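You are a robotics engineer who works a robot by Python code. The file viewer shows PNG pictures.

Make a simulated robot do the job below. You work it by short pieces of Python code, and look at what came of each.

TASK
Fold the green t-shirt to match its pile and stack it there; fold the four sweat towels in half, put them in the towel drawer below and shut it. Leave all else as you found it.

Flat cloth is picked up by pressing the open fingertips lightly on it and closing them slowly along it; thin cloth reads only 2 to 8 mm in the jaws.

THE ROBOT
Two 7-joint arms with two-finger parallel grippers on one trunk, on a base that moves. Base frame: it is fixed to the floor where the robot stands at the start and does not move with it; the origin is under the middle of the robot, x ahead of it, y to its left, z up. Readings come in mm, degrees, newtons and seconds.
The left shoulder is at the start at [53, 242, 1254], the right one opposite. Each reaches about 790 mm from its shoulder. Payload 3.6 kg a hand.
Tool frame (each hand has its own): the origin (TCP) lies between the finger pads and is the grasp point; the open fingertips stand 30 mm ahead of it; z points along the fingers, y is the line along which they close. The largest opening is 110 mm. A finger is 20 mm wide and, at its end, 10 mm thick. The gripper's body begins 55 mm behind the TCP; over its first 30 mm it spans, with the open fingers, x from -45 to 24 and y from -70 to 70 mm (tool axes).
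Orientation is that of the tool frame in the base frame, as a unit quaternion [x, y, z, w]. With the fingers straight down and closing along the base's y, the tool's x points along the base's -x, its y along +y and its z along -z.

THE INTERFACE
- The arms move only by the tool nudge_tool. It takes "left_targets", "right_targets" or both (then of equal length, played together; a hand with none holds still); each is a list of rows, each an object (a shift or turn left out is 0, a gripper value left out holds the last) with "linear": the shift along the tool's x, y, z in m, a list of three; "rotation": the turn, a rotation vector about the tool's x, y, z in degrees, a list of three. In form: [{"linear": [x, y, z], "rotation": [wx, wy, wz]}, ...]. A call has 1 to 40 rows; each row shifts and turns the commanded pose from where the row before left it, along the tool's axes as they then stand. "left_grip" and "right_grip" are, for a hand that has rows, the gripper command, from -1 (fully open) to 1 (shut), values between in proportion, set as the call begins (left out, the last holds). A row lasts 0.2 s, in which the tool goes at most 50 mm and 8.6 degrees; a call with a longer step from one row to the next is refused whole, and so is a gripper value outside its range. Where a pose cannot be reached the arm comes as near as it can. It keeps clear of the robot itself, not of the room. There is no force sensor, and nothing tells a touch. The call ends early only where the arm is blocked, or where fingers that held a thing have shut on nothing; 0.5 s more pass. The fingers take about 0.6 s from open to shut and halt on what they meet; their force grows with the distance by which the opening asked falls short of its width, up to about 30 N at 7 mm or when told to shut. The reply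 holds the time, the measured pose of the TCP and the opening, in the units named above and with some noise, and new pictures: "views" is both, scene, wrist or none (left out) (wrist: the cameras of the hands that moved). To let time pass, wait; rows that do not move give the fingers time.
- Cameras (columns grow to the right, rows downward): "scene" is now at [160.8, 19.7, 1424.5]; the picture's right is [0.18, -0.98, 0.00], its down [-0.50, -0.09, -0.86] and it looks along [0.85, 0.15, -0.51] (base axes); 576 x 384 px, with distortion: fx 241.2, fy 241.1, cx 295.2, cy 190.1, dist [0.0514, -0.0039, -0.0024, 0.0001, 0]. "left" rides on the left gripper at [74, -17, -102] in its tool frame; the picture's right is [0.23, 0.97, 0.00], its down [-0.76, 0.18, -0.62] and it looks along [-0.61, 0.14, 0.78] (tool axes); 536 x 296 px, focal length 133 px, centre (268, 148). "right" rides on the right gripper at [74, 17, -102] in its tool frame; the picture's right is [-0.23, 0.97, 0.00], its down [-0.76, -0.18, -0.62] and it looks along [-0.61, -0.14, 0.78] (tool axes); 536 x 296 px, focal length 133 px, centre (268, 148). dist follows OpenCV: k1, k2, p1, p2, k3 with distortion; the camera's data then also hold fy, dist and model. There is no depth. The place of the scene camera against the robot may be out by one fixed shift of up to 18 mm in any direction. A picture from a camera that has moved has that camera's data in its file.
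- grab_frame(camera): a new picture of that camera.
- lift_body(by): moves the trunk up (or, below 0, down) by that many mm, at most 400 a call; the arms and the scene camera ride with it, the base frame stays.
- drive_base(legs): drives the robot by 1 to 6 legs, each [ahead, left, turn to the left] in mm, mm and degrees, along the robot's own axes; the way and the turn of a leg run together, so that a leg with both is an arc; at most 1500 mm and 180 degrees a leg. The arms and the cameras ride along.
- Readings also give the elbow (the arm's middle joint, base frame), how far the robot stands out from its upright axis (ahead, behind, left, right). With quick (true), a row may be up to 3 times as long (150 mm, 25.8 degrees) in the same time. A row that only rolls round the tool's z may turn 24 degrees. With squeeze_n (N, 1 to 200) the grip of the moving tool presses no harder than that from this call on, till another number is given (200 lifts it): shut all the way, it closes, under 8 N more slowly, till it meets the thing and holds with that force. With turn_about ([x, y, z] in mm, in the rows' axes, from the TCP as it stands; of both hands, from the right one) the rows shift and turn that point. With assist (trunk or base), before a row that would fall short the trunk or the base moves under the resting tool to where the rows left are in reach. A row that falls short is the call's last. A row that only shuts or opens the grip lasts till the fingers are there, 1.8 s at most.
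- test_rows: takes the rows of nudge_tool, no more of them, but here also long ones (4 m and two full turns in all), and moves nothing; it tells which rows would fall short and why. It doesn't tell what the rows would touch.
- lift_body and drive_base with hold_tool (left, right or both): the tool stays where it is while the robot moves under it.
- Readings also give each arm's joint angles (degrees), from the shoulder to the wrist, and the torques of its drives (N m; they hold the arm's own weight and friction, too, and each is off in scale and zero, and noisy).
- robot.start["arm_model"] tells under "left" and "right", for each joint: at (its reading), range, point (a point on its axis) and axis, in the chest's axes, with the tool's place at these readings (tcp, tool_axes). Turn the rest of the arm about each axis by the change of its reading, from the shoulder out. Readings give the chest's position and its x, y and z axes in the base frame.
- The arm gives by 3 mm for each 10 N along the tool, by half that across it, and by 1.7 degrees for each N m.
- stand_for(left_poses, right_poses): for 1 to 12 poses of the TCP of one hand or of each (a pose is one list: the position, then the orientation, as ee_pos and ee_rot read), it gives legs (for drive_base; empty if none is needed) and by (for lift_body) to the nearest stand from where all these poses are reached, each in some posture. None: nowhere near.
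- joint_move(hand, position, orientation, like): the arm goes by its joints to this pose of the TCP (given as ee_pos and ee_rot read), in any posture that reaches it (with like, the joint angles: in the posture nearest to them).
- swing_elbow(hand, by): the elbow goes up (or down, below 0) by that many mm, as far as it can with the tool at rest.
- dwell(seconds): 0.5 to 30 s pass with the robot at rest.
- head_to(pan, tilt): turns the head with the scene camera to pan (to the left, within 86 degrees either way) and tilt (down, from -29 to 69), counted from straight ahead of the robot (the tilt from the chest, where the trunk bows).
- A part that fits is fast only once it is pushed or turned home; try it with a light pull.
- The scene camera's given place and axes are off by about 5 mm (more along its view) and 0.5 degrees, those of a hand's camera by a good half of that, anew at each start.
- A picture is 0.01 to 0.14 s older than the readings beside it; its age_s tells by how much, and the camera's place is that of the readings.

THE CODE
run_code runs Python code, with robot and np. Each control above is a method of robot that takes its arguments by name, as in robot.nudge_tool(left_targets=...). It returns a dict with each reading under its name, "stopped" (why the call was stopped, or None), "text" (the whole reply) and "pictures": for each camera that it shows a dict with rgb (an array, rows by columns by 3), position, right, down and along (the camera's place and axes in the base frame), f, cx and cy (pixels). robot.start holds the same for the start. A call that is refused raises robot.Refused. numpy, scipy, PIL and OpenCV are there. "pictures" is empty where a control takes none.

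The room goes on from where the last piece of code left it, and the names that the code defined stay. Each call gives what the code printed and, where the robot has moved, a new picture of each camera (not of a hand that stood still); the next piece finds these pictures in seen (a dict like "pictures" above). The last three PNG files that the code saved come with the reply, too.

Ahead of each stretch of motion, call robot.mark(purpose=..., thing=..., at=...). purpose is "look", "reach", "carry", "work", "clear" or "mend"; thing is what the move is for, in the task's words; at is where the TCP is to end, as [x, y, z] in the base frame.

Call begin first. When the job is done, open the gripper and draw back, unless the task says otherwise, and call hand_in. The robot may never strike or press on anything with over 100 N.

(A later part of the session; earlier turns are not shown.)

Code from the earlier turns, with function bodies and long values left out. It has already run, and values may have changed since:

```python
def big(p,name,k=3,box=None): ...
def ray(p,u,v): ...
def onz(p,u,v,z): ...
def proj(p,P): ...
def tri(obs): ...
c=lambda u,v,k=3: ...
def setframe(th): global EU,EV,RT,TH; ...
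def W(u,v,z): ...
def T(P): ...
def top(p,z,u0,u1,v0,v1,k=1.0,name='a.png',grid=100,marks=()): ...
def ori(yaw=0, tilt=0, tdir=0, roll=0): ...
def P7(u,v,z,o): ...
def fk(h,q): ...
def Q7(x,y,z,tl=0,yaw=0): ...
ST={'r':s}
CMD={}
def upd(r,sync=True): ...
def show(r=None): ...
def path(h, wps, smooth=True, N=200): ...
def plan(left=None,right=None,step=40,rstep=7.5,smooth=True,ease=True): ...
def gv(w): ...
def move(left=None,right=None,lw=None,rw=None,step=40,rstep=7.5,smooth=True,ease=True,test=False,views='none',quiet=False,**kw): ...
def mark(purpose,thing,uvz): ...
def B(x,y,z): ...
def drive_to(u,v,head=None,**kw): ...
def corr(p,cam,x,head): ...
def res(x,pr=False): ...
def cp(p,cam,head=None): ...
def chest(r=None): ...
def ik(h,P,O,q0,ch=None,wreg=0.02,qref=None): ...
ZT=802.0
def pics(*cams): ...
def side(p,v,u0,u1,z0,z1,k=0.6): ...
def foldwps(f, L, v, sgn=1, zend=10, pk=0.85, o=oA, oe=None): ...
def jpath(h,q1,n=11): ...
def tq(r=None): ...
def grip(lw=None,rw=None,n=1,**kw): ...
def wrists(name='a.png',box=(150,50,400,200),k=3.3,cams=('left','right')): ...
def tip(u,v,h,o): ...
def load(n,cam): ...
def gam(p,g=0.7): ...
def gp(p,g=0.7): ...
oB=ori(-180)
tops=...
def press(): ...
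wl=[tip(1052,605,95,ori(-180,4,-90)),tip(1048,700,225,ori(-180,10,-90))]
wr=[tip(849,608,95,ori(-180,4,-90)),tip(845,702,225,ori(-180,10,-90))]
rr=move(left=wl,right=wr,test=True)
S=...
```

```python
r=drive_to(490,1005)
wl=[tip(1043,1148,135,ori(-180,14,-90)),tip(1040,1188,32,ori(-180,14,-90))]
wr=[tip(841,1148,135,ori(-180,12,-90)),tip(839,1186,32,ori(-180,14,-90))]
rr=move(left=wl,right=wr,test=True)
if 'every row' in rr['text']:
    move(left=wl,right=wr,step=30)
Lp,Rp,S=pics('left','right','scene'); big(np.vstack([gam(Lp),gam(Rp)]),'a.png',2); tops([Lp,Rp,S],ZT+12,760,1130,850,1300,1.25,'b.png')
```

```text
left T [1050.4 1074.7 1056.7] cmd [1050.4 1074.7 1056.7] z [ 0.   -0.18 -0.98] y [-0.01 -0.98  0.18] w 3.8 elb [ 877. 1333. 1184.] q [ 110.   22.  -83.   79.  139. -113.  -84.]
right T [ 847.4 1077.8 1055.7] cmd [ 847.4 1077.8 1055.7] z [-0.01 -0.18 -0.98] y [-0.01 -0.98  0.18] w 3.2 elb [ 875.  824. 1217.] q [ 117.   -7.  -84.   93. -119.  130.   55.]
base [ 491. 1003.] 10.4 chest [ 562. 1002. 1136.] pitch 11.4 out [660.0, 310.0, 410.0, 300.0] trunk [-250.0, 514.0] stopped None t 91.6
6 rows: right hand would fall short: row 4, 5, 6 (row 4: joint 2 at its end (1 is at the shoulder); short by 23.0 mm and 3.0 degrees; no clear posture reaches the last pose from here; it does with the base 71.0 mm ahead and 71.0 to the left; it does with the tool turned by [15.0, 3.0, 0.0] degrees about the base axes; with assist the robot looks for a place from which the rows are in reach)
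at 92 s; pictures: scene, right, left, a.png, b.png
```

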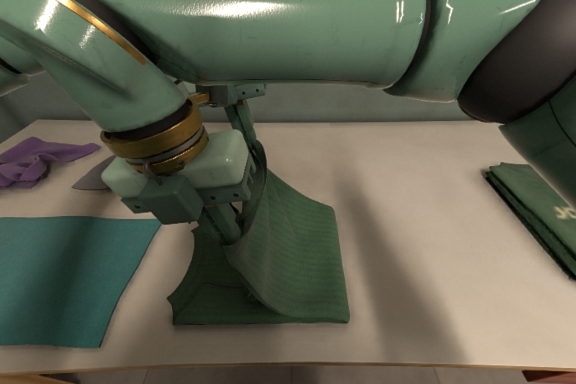

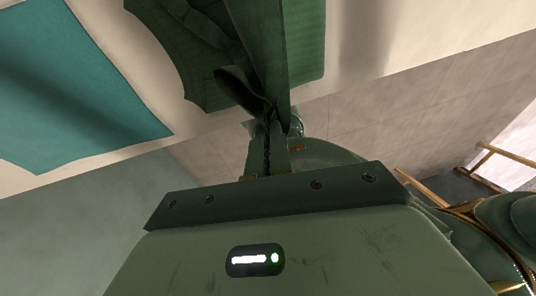

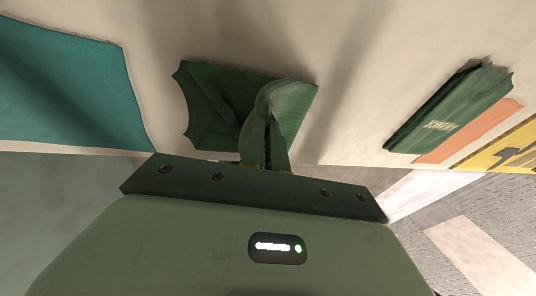

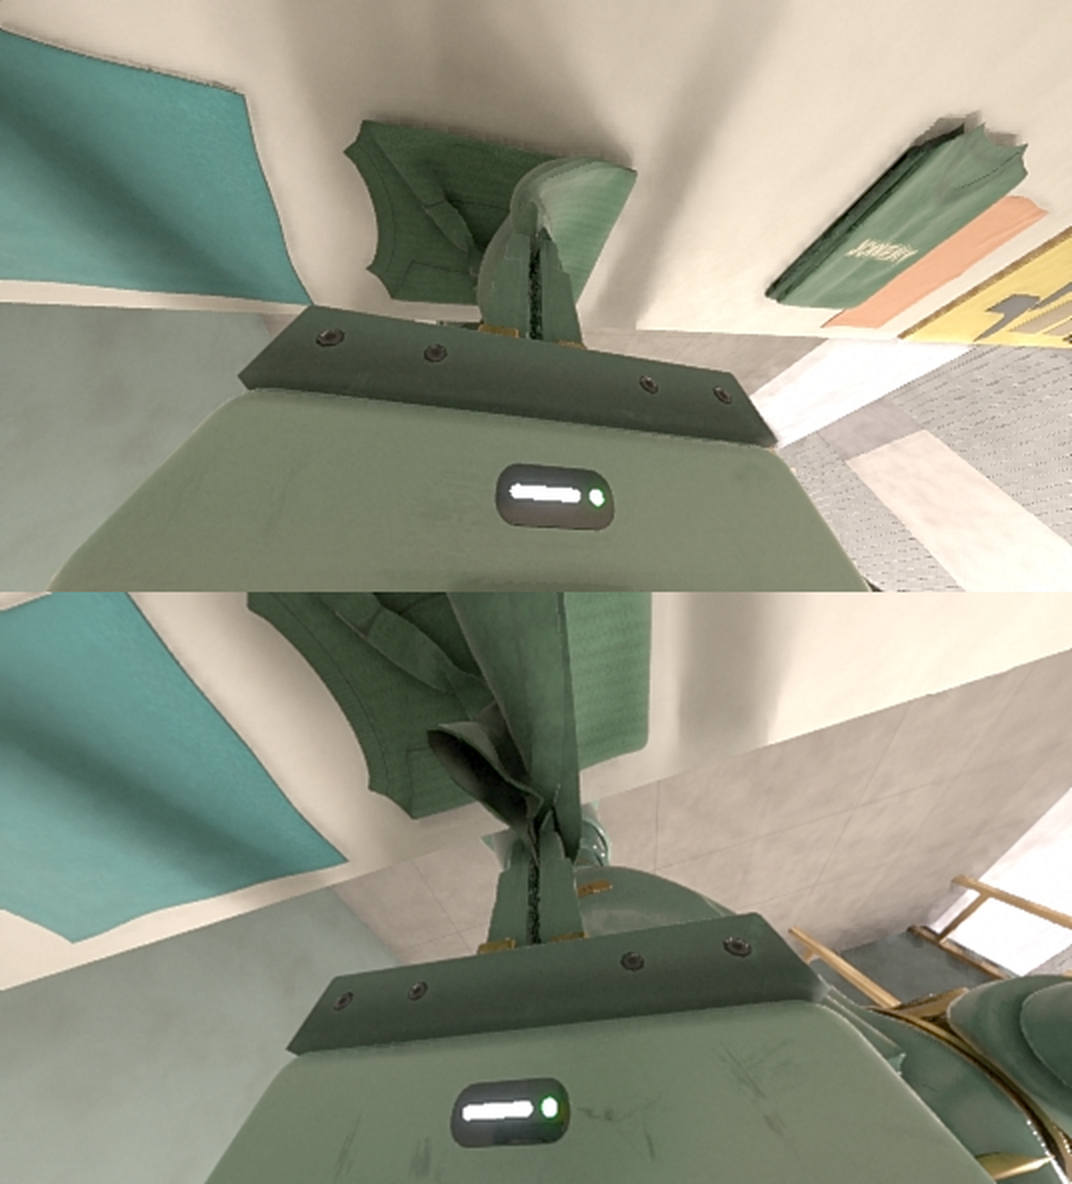

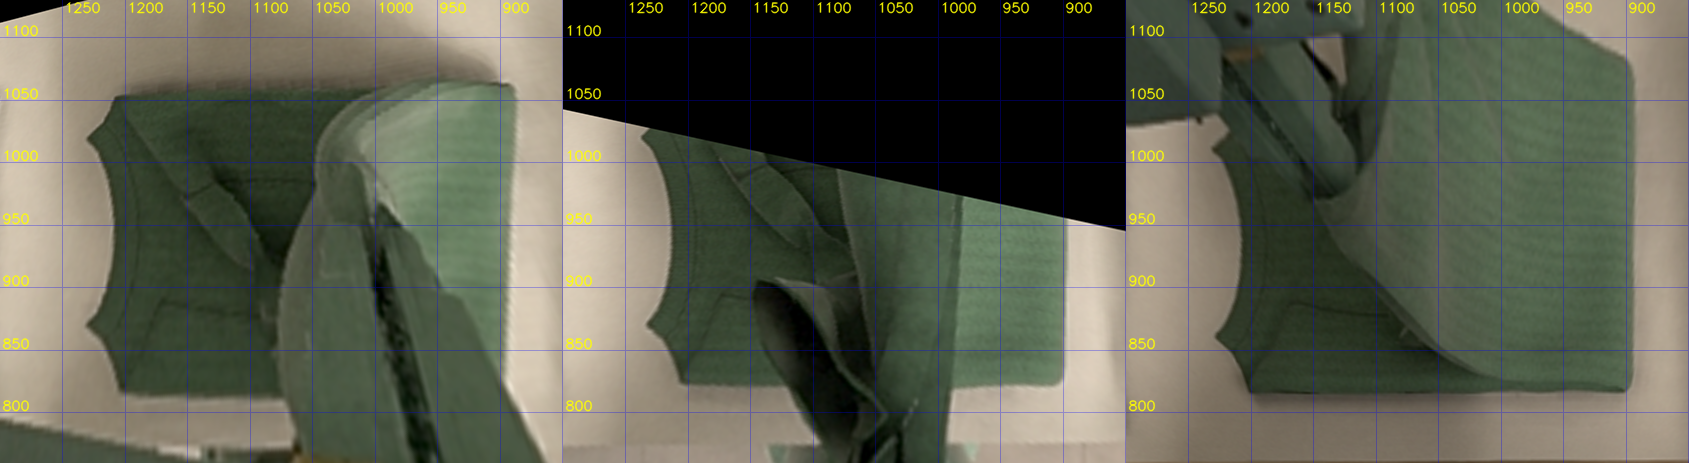

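```python
wl=[tip(1047,985,262,ori(-180,14,-80)),tip(1045,915,285,ori(-180,20,-70)),tip(1044,990,225,ori(-180,16,-80))]
wr=[tip(845,985,262,ori(-180,8,-90)),tip(844,915,285,ori(-180,6,-90)),tip(843,990,225,ori(-180,8,-90))]
rr=move(left=wl,right=wr,test=True)
if 'every row' in rr['text']:
    move(left=wl[:2],right=wr[:2],step=30)
    Lp,Rp,S=pics('left','right','scene'); tops([Lp,Rp,S],ZT+12,760,1130,800,1250,1.25,'b.png')
```

```text
8 rows: every row is in reach
left T [1042.2  923.8 1115.2] cmd [1041.5  924.6 1115.2] z [ 0.12 -0.32 -0.94] y [-0.02 -0.95  0.32] w 3.8 elb [ 886. 1227. 1209.] q [ 115.    2.  -78.   67.  131. -105.  -79.]
right T [ 843.8  917.3 1116.9] cmd [ 844.   918.1 1116.8] z [ 0.   -0.1  -0.99] y [-0.   -0.99  0.1 ] w 3.2 elb [ 855.  656. 1240.] q [ 122.   24.  -76.  118. -113.  135.   47.]
base [ 491. 1003.] 10.4 chest [ 563. 1001. 1135.] pitch 11.5 out [640.0, 310.0, 300.0, 410.0] trunk [-250.0, 514.0] stopped None t 94.2
at 94 s; pictures: scene, right, left, b.png
```

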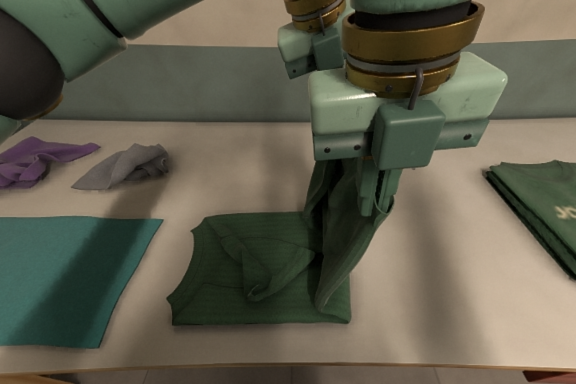

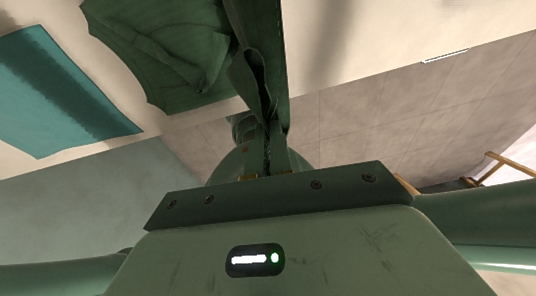

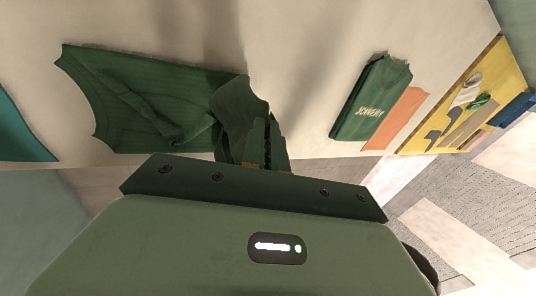

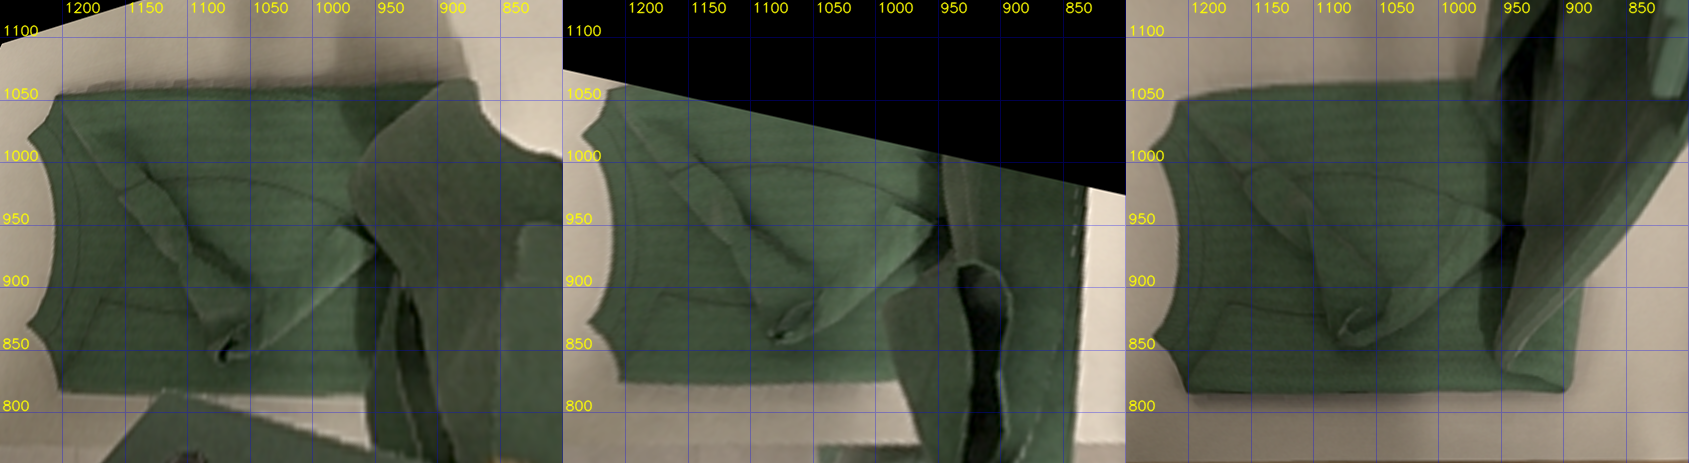

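```python
r=drive_to(490,1098)
wl=[tip(1043,1130,165,ori(-180,14,-90)),tip(1040,1203,34,ori(-180,14,-90))]
wr=[tip(843,1130,165,ori(-180,10,-90)),tip(841,1203,34,ori(-180,12,-90))]
rr=move(left=wl,right=wr,test=True)
if 'every row' in rr['text']:
    move(left=wl,right=wr,step=32)
Lp,Rp,S=pics('left','right','scene'); big(np.vstack([gam(Lp),gam(Rp)]),'a.png',2); tops([Lp,Rp,S],ZT+15,760,1130,850,1300,1.25,'b.png')
```

```text
left T [1041.9 1024.1 1115.3] cmd [1041.9 1024.1 1115.3] z [ 0.12 -0.32 -0.94] y [-0.01 -0.95  0.32] w 3.8 elb [ 884. 1324. 1209.] q [ 114.    3.  -78.   67.  131. -105.  -80.]
right T [ 843.4 1017.3 1116.6] cmd [ 843.4 1017.3 1116.6] z [ 0.   -0.11 -0.99] y [ 0.   -0.99  0.11] w 3.2 elb [ 855.  752. 1240.] q [ 122.   24.  -76.  117. -113.  135.   47.]
base [ 490. 1097.] 10.3 chest [ 562. 1100. 1135.] pitch 11.5 out [640.0, 310.0, 310.0, 400.0] trunk [-248.0, 515.0] stopped None t 97.7
8 rows: every row is in reach
left T [1039.1 1208.3  865.5] cmd [1040.  1210.3  865.1] z [ 0.   -0.24 -0.97] y [-0.   -0.97  0.24] w 3.8 elb [ 853. 1475. 1060.] q [ 86.  31. -82.  88. 112. -93. -97.]
right T [ 840.  1207.   866.4] cmd [ 841.  1209.2  865.3] z [ 0.   -0.2  -0.98] y [-0.   -0.98  0.2 ] w 3.2 elb [ 872.  960. 1091.] q [  94.  -14.  -98.   87. -133.  116.   64.]
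base [ 490. 1097.] 10.3 chest [ 561. 1097. 1136.] pitch 11.4 out [650.0, 310.0, 450.0, 310.0] trunk [-248.0, 515.0] stopped None t 100.3
at 100 s; pictures: scene, right, left, a.png, b.png
```

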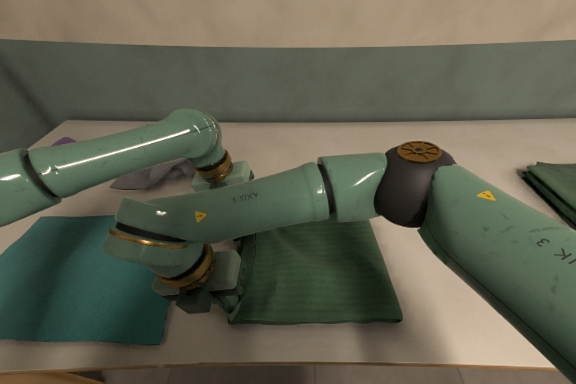

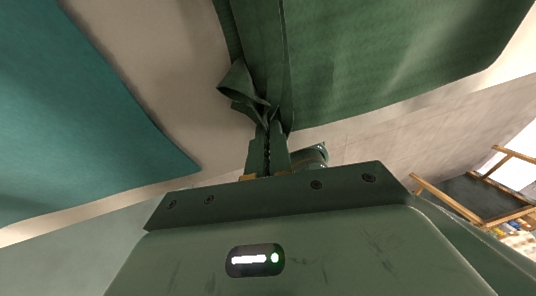

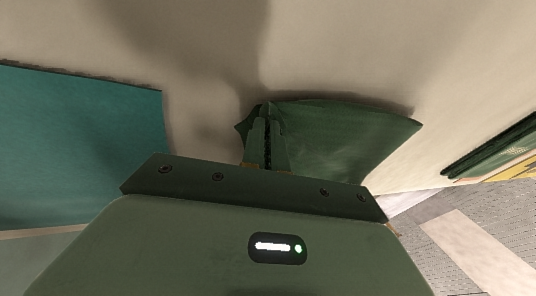

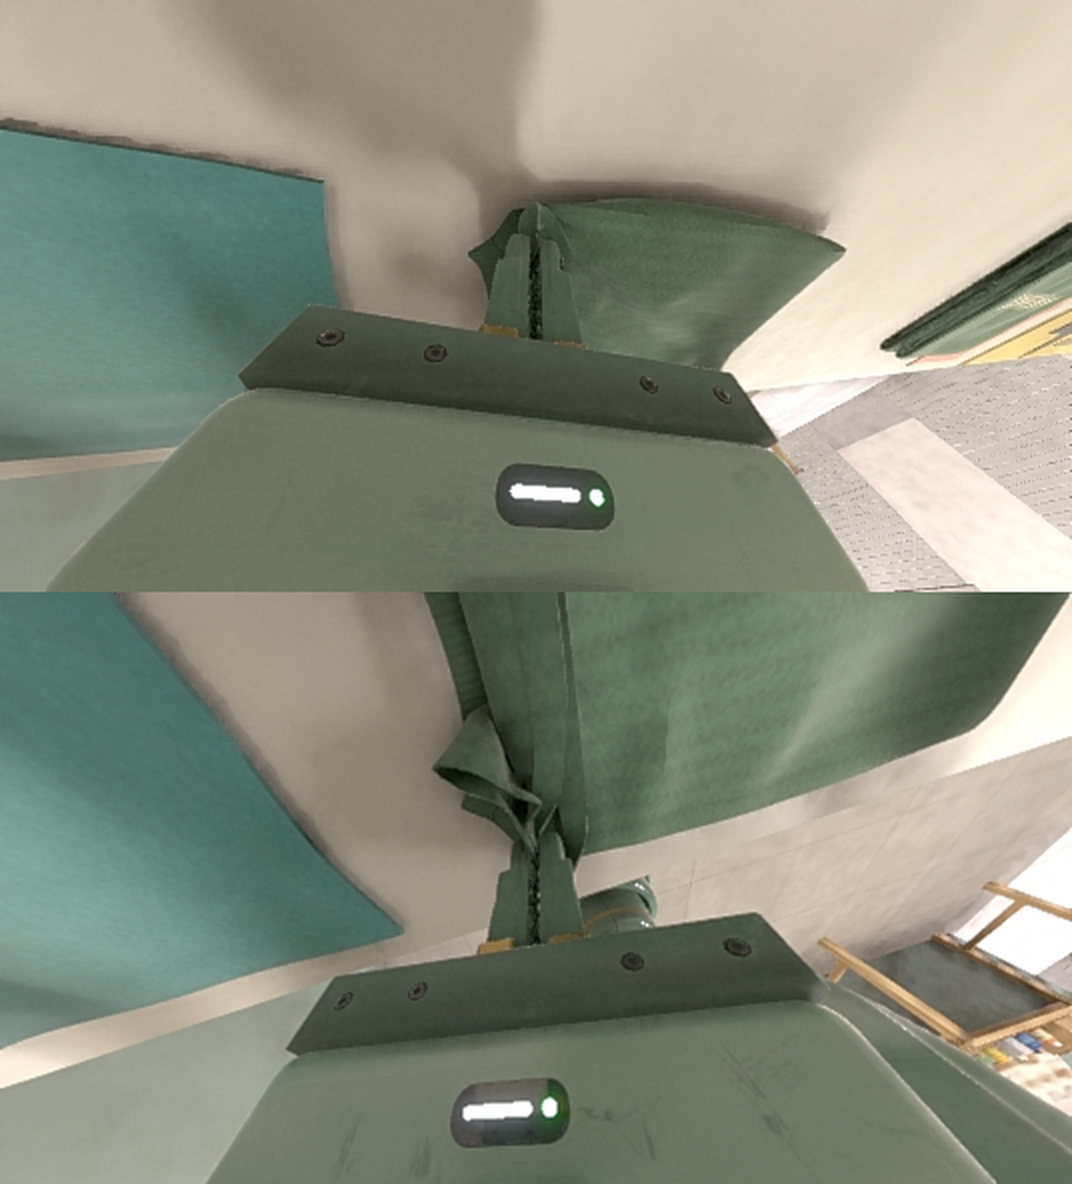

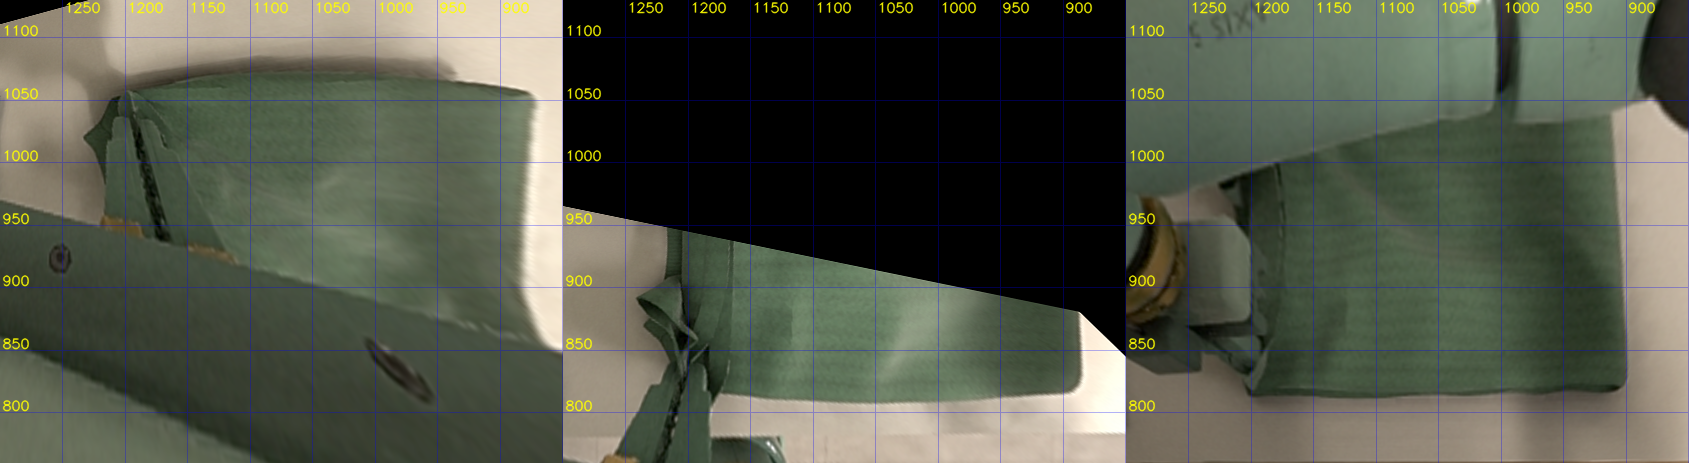

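```python
move(left=[tip(1040,1188,24,ori(-180,14,-90))],right=[tip(841,1190,24,ori(-180,12,-90))],step=8,quiet=True)
mark('clear','green t-shirt (let the hem go)',(940,1205,855))
move(left=[tip(1040,1200,24,ori(-180,8,-90))],right=[tip(841,1202,24,ori(-180,8,-90))],step=5,lw=50,rw=50)
Lp,Rp,S=pics('left','right','scene'); big(np.vstack([gam(Lp)[:200,100:440],gam(Rp)[:200,100:440]]),'a.png',3); tops([Lp,Rp,S],ZT+15,760,1130,850,1300,1.25,'b.png')
```

```text
left T [1040.  1203.   856.3] cmd [1040.  1204.2  855.7] z [ 0.   -0.13 -0.99] y [-0.   -0.99  0.13] w 50.2 elb [ 863. 1457. 1064.] q [ 87.  28. -85.  86. 111. -97. -93.]
right T [ 840.4 1203.5  856.8] cmd [ 841.  1206.2  855.7] z [-0.   -0.13 -0.99] y [-0.   -0.99  0.13] w 49.7 elb [ 876.  944. 1078.] q [  92.  -11.  -98.   91. -134.  112.   66.]
base [ 490. 1097.] 10.3 chest [ 561. 1097. 1136.] pitch 11.4 out [650.0, 310.0, 430.0, 300.0] trunk [-248.0, 515.0] stopped None t 104.7
at 105 s; pictures: scene, right, left, a.png, b.png
```

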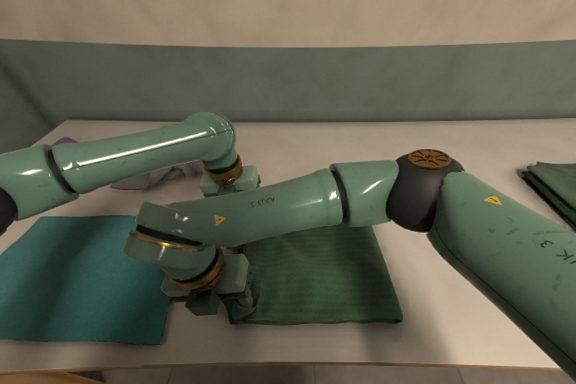

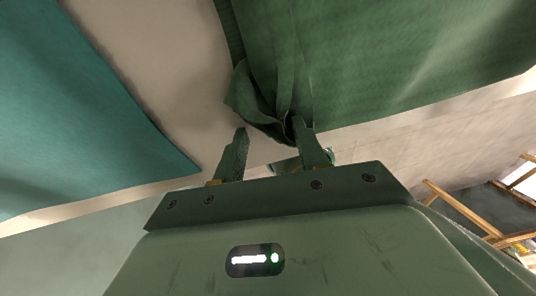

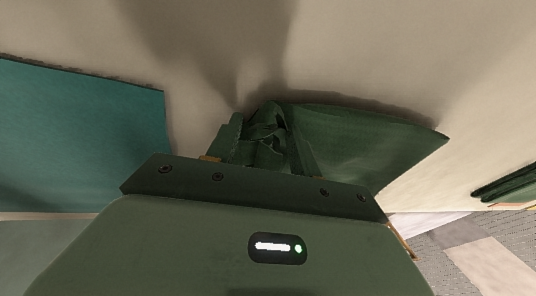

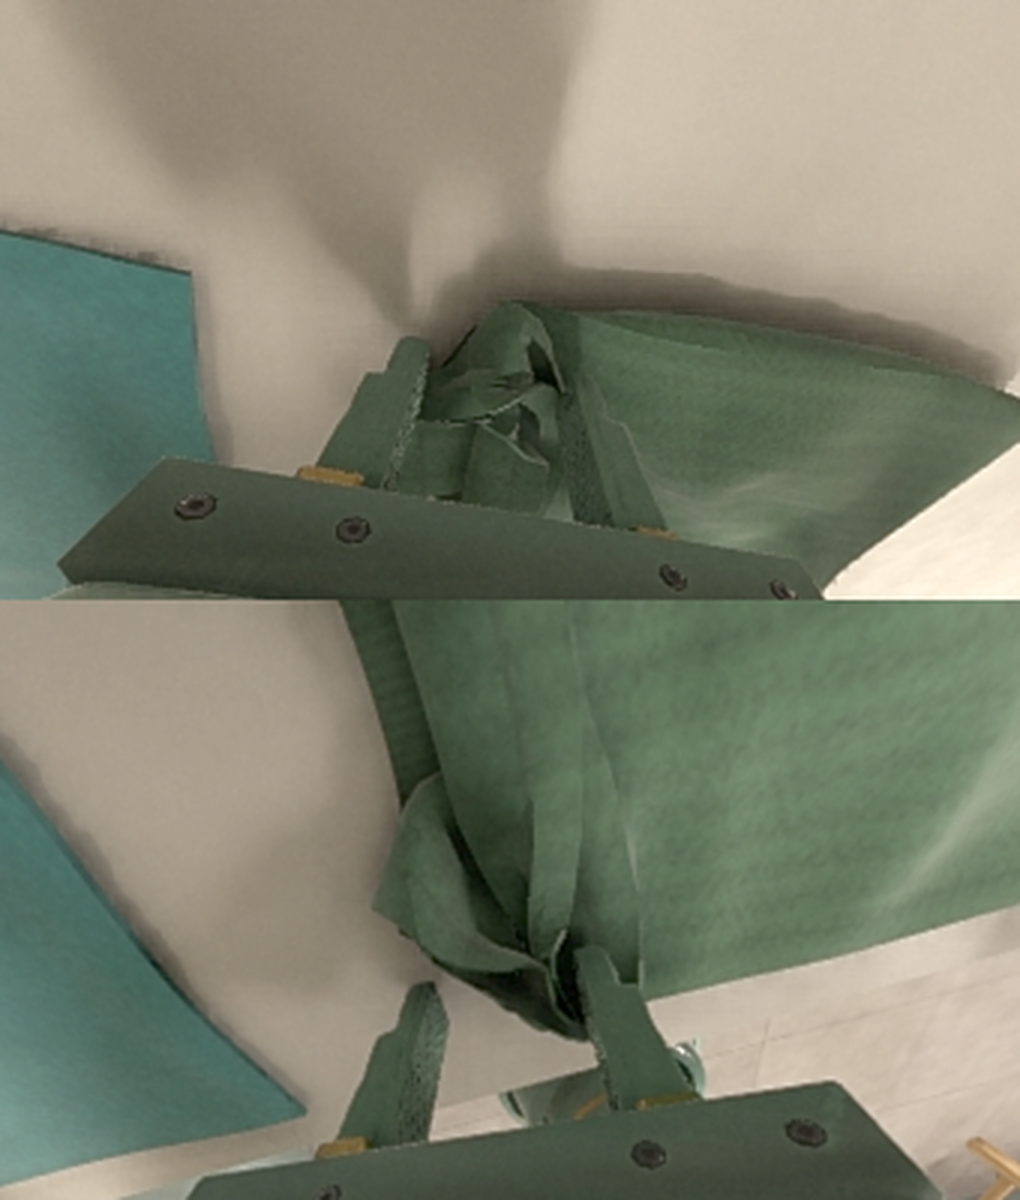

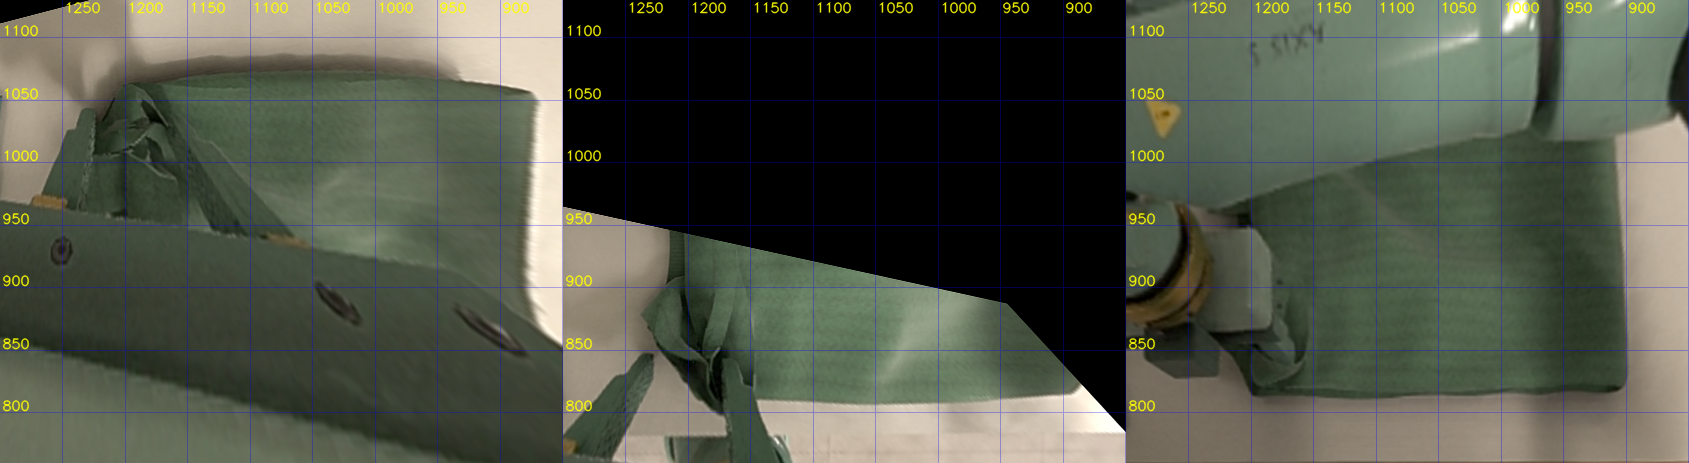

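```python
mark('work','green t-shirt (unroll the hem)',(940,1245,852))
move(left=[tip(1040,1243,21,oB)],right=[tip(841,1243,20,oB)],step=10)
Lp,Rp,S=pics('left','right','scene'); big(np.vstack([gam(Lp)[:200,150:490],gam(Rp)[:200,150:490]]),'a.png',3); tops([Lp,Rp,S],ZT+15,760,1130,850,1300,1.25,'b.png')
```

```text
left T [1040.  1241.2  854.1] cmd [1040. 1243.  853.] z [ 0.  0. -1.] y [-0. -1. -0.] w 50.2 elb [ 861. 1467. 1074.] q [  89.   30.  -88.   87.  112. -103.  -90.]
right T [ 841.3 1240.2  852.6] cmd [ 841. 1243.  852.] z [-0.  0. -1.] y [-0. -1. -0.] w 49.7 elb [ 869.  952. 1061.] q [  88.  -13.  -95.   88. -136.  106.   68.]
base [ 490. 1097.] 10.3 chest [ 561. 1097. 1136.] pitch 11.4 out [650.0, 310.0, 440.0, 310.0] trunk [-248.0, 515.0] stopped None t 106.1
at 106 s; pictures: scene, right, left, a.png, b.png
```

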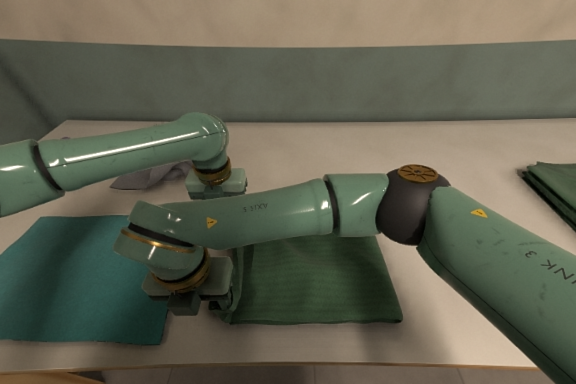

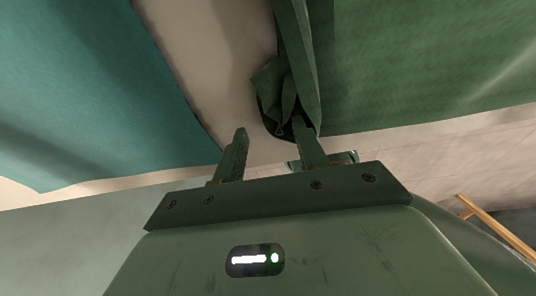

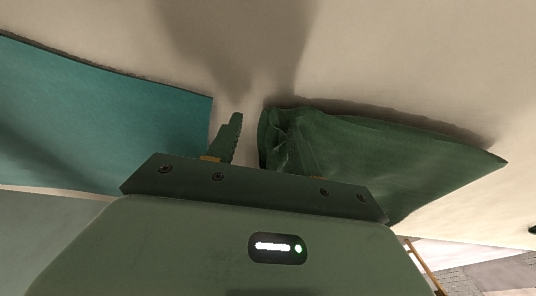

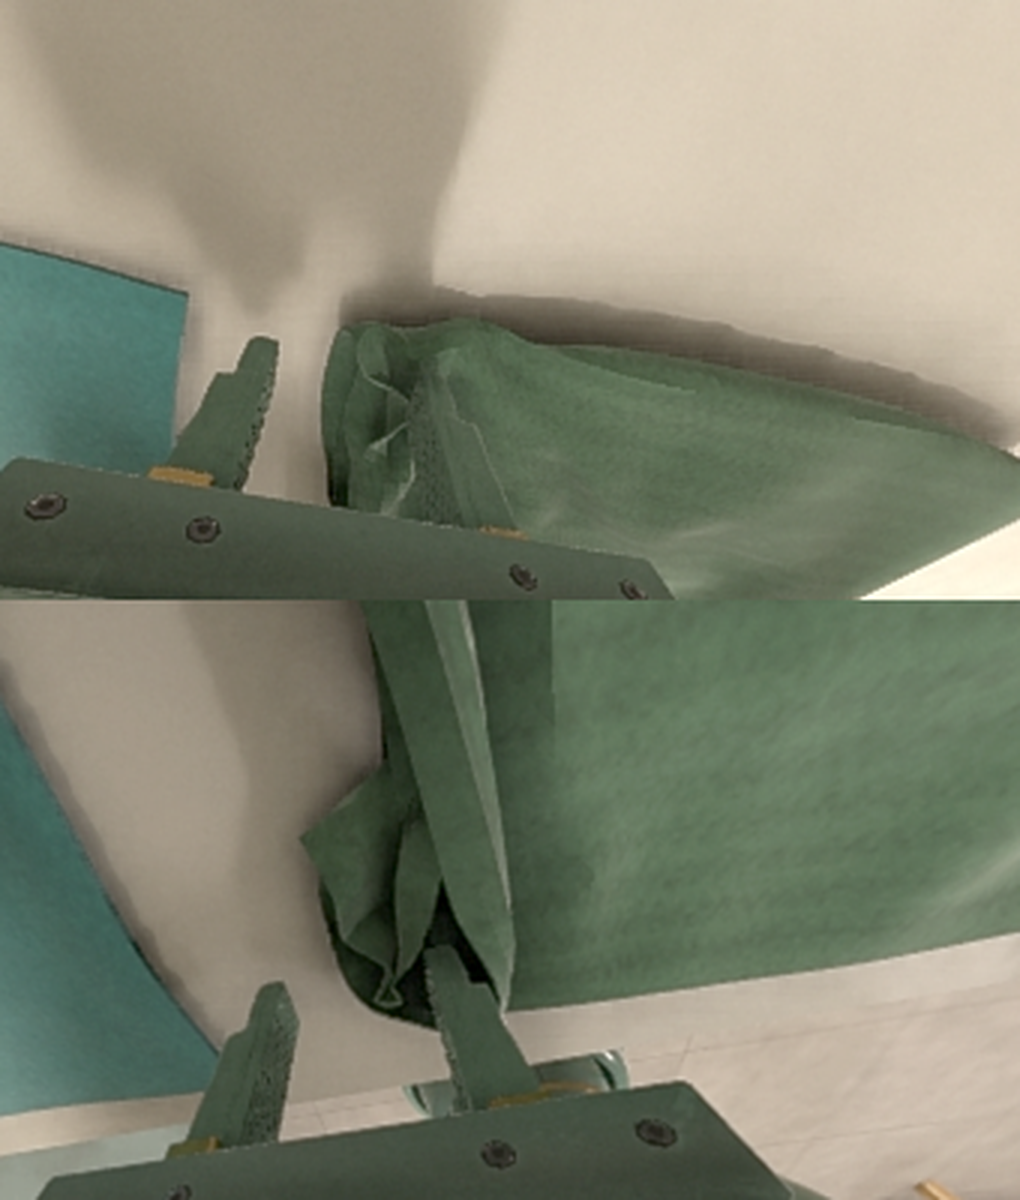

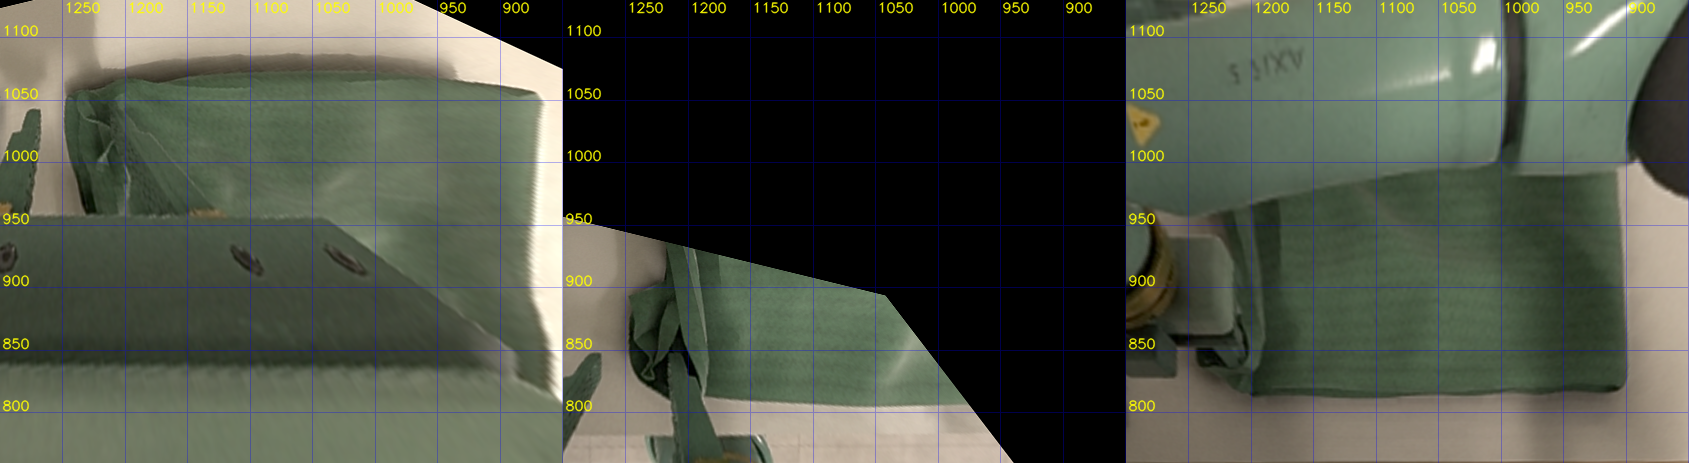

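```python
move(left=[tip(1038,1275,15,oB),tip(1036,1275,60,oB)],right=[tip(841,1268,15,ori(-180,4,90)),tip(848,1262,60,ori(-180,4,90))],step=12)
Lp,Rp,S=pics('left','right','scene'); big(np.vstack([gam(Lp)[:200,150:490],gam(Rp)[:200,150:490]]),'a.png',3); tops([Lp,Rp,S],ZT+15,760,1130,850,1300,1.25,'b.png')
```

```text
left T [1036.  1273.7  893.3] cmd [1036. 1275.  892.] z [ 0.  0. -1.] y [-0. -1. -0.] w 50.2 elb [ 850. 1495. 1096.] q [  93.   35.  -87.   91.  117. -107.  -90.]
right T [ 847.3 1257.5  892.5] cmd [ 848.  1259.9  891.9] z [ 0.    0.07 -1.  ] y [-0.   -1.   -0.07] w 49.7 elb [ 872.  956. 1080.] q [  91.  -14.  -90.   87. -134.  106.   67.]
base [ 490. 1097.] 10.3 chest [ 561. 1097. 1136.] pitch 11.4 out [650.0, 310.0, 470.0, 310.0] trunk [-248.0, 515.0] stopped None t 108.6
at 109 s; pictures: scene, right, left, a.png, b.png
```

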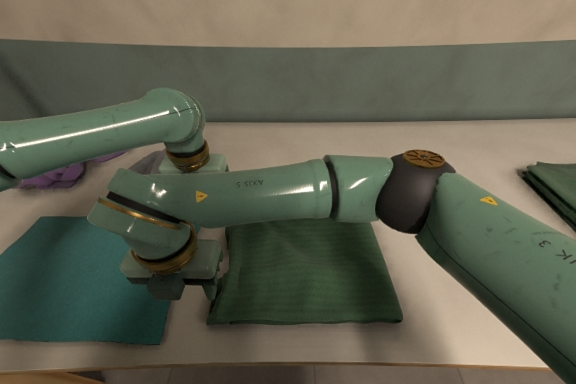

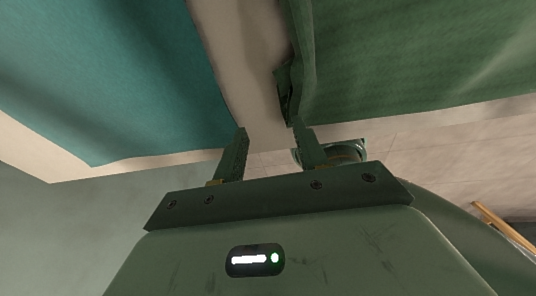

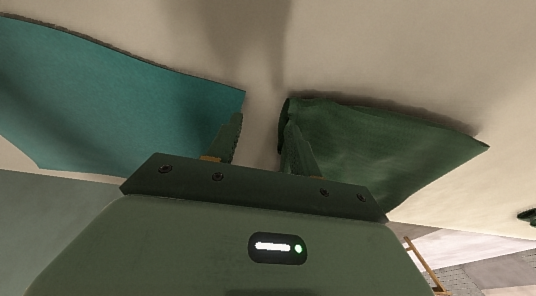

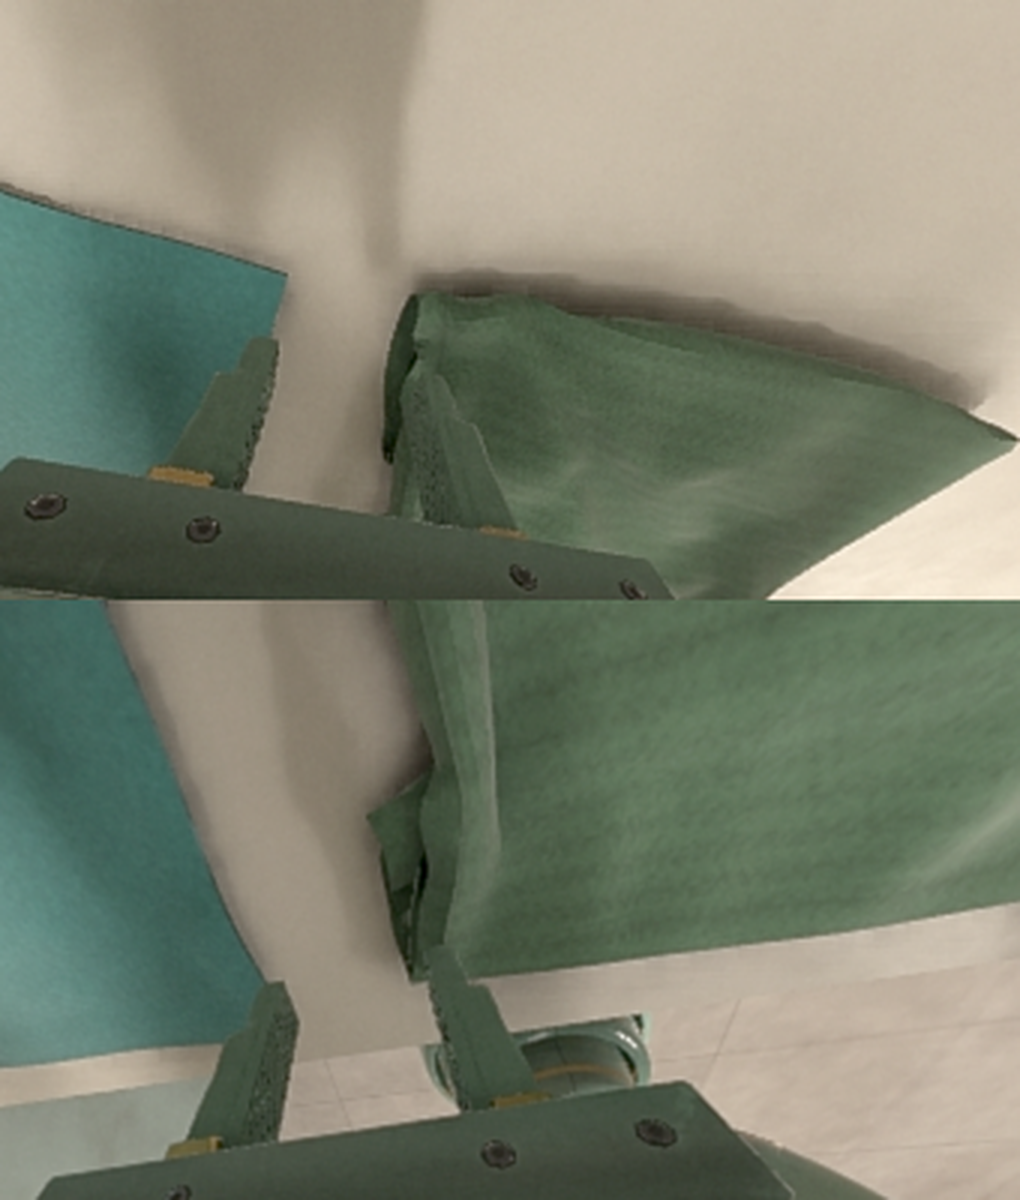

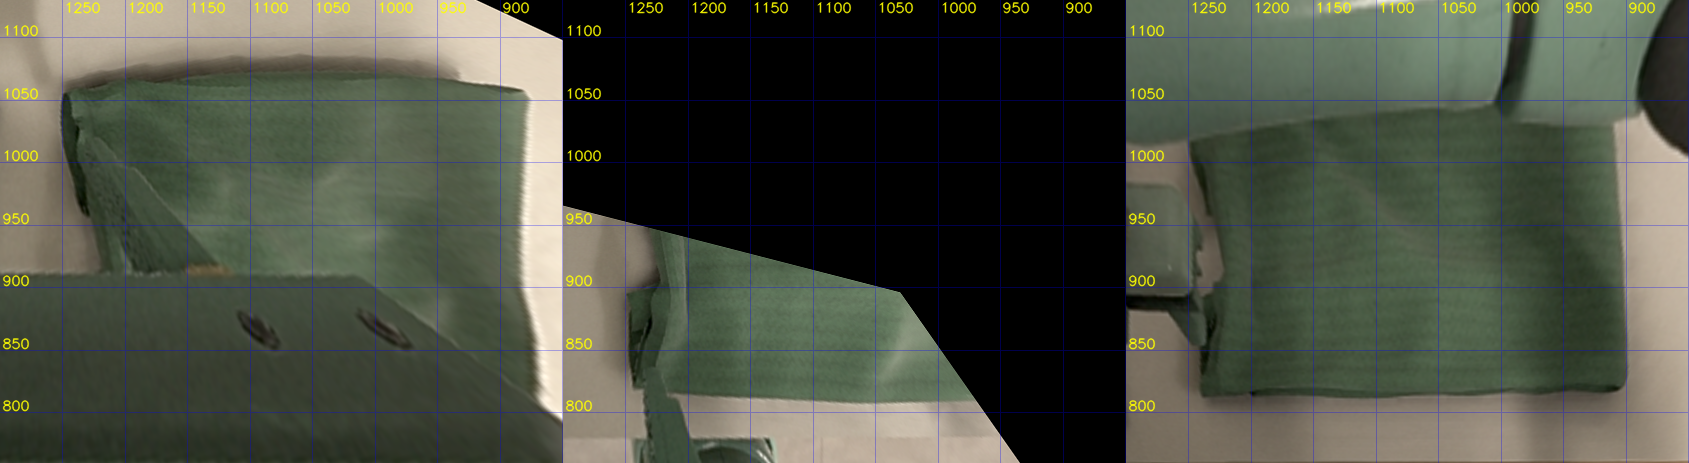

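```python
mark('reach','green t-shirt, corners of the crease',(940,922,838))
r=drive_to(490,960)
wl=[tip(1034,960,70,oB),tip(1034,922,45,oB)]
wr=[tip(848,960,70,oB),tip(848,918,45,oB)]
rr=move(left=wl,right=wr,test=True)
if 'every row' in rr['text']:
    move(left=wl,right=wr,lw=60,rw=60)
Lp,Rp,S=pics('left','right','scene'); big(np.vstack([gam(Lp)[:200,60:400],gam(Rp)[:200,60:400]]),'a.png',3); tops([Lp,Rp,S],ZT+15,760,1130,850,1300,1.25,'b.png')
```

```text
left T [1036.6 1139.5  893.5] cmd [1036.6 1139.5  893.5] z [ 0.    0.01 -1.  ] y [ 0.   -1.   -0.01] w 50.2 elb [ 850. 1361. 1096.] q [  93.   35.  -87.   91.  117. -107.  -90.]
right T [ 848.1 1122.8  892.4] cmd [ 848.1 1122.8  892.4] z [ 0.    0.07 -1.  ] y [ 0.   -1.   -0.07] w 49.7 elb [ 874.  822. 1080.] q [  91.  -14.  -90.   87. -134.  106.   67.]
base [493. 958.] 10.5 chest [ 562.  961. 1136.] pitch 11.4 out [650.0, 310.0, 470.0, 310.0] trunk [-249.0, 514.0] stopped None t 110.2
6 rows: every row is in reach
left T [1034.3  923.   877.2] cmd [1034.  922.  877.] z [-0. -0. -1.] y [ 0. -1.  0.] w 60.2 elb [ 889. 1173. 1086.] q [  93.   -0.  -89.   65.  115. -106.  -81.]
right T [847.5 918.4 876.8] cmd [848. 918. 877.] z [-0. -0. -1.] y [ 0. -1.  0.] w 59.7 elb [ 879.  631. 1084.] q [  93.   22.  -95.  123. -135.  106.   68.]
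base [493. 958.] 10.5 chest [ 562.  962. 1136.] pitch 11.4 out [650.0, 310.0, 300.0, 390.0] trunk [-249.0, 514.0] stopped None t 112.0
at 112 s; pictures: scene, right, left, a.png, b.png
```

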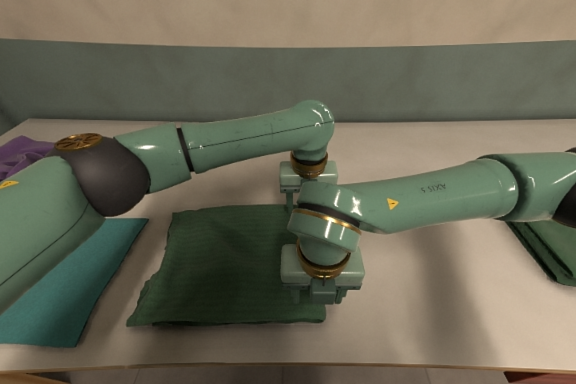

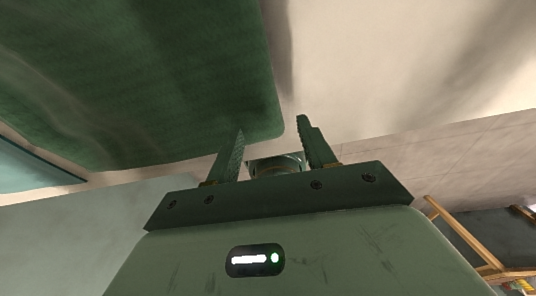

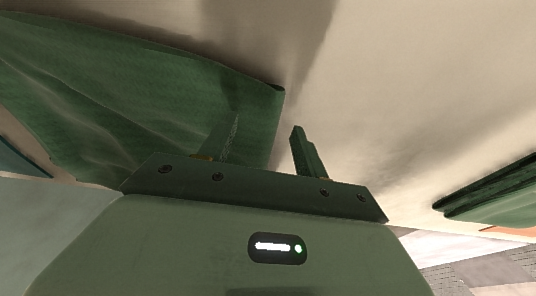

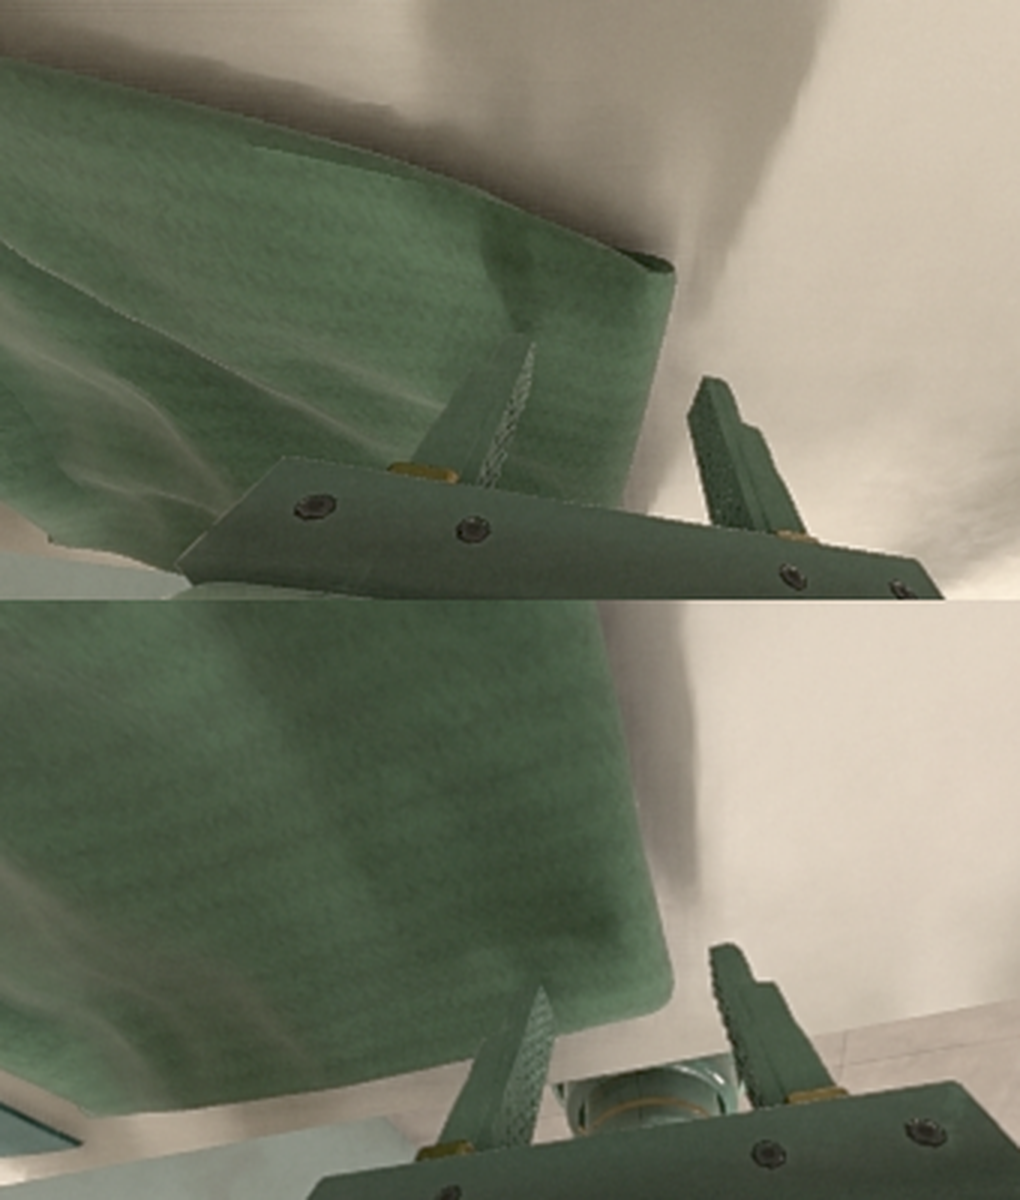

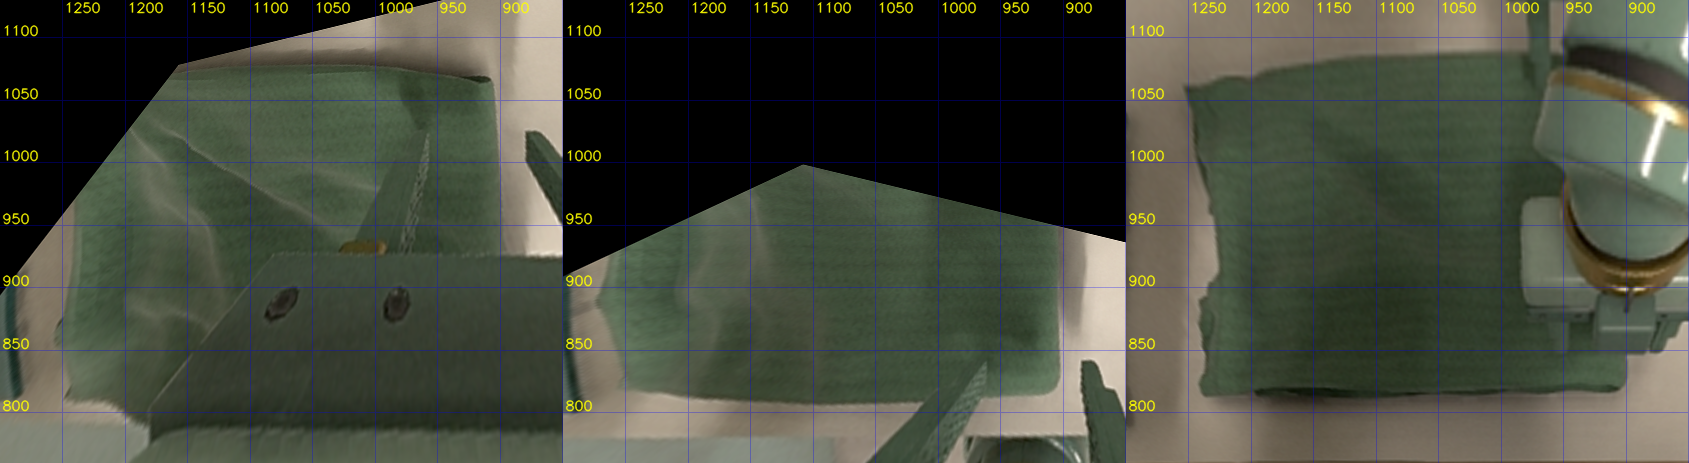

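```python
oG=ori(-180,5,90)
move(left=[tip(1044,927,1,oG)],right=[tip(848,926,1.5,oG)],step=9,quiet=True); print(press())
p=press()
if 1<min(p.values()) and max(p.values())<8:
    grip(0,0,squeeze_n=7); grip(0,0,squeeze_n=200); print(press())
wrists();
```

```text
{'left': np.float64(3.3), 'right': np.float64(3.0)}
left T [1044.   926.4  837.1] cmd [1044.   924.4  832.9] z [ 0.    0.09 -1.  ] y [-0.   -1.   -0.09] w 17.8 elb [ 882. 1145. 1066.] q [  89.   -6.  -91.   55.  111. -106.  -85.]
right T [847.7 925.3 837.6] cmd [848.  923.4 833.4] z [ 0.01  0.1  -0.99] y [ 0.01 -1.   -0.1 ] w 24.3 elb [ 866.  618. 1049.] q [  86.   24.  -96.  123. -140.   98.   69.]
base [493. 958.] 10.5 chest [ 561.  962. 1136.] pitch 11.3 out [660.0, 310.0, 300.0, 400.0] trunk [-249.0, 514.0] stopped None t 117.9
left T [1043.9  925.2  837.4] cmd [1044.   924.4  832.9] z [ 0.    0.09 -1.  ] y [-0.   -1.   -0.09] w 8.4 elb [ 882. 1145. 1066.] q [  89.   -6.  -91.   55.  111. -106.  -85.]
right T [848.7 924.1 839.6] cmd [848.  923.4 833.4] z [ 0.    0.09 -1.  ] y [-0.   -1.   -0.09] w 8.6 elb [ 867.  618. 1051.] q [  86.   24.  -96.  122. -140.   99.   69.]
base [493. 958.] 10.5 chest [ 561.  962. 1136.] pitch 11.3 out [660.0, 310.0, 300.0, 400.0] trunk [-249.0, 514.0] stopped None t 119.0
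{'left': np.float64(4.5), 'right': np.float64(6.2)}
at 119 s; pictures: scene, right, left, a.png
```

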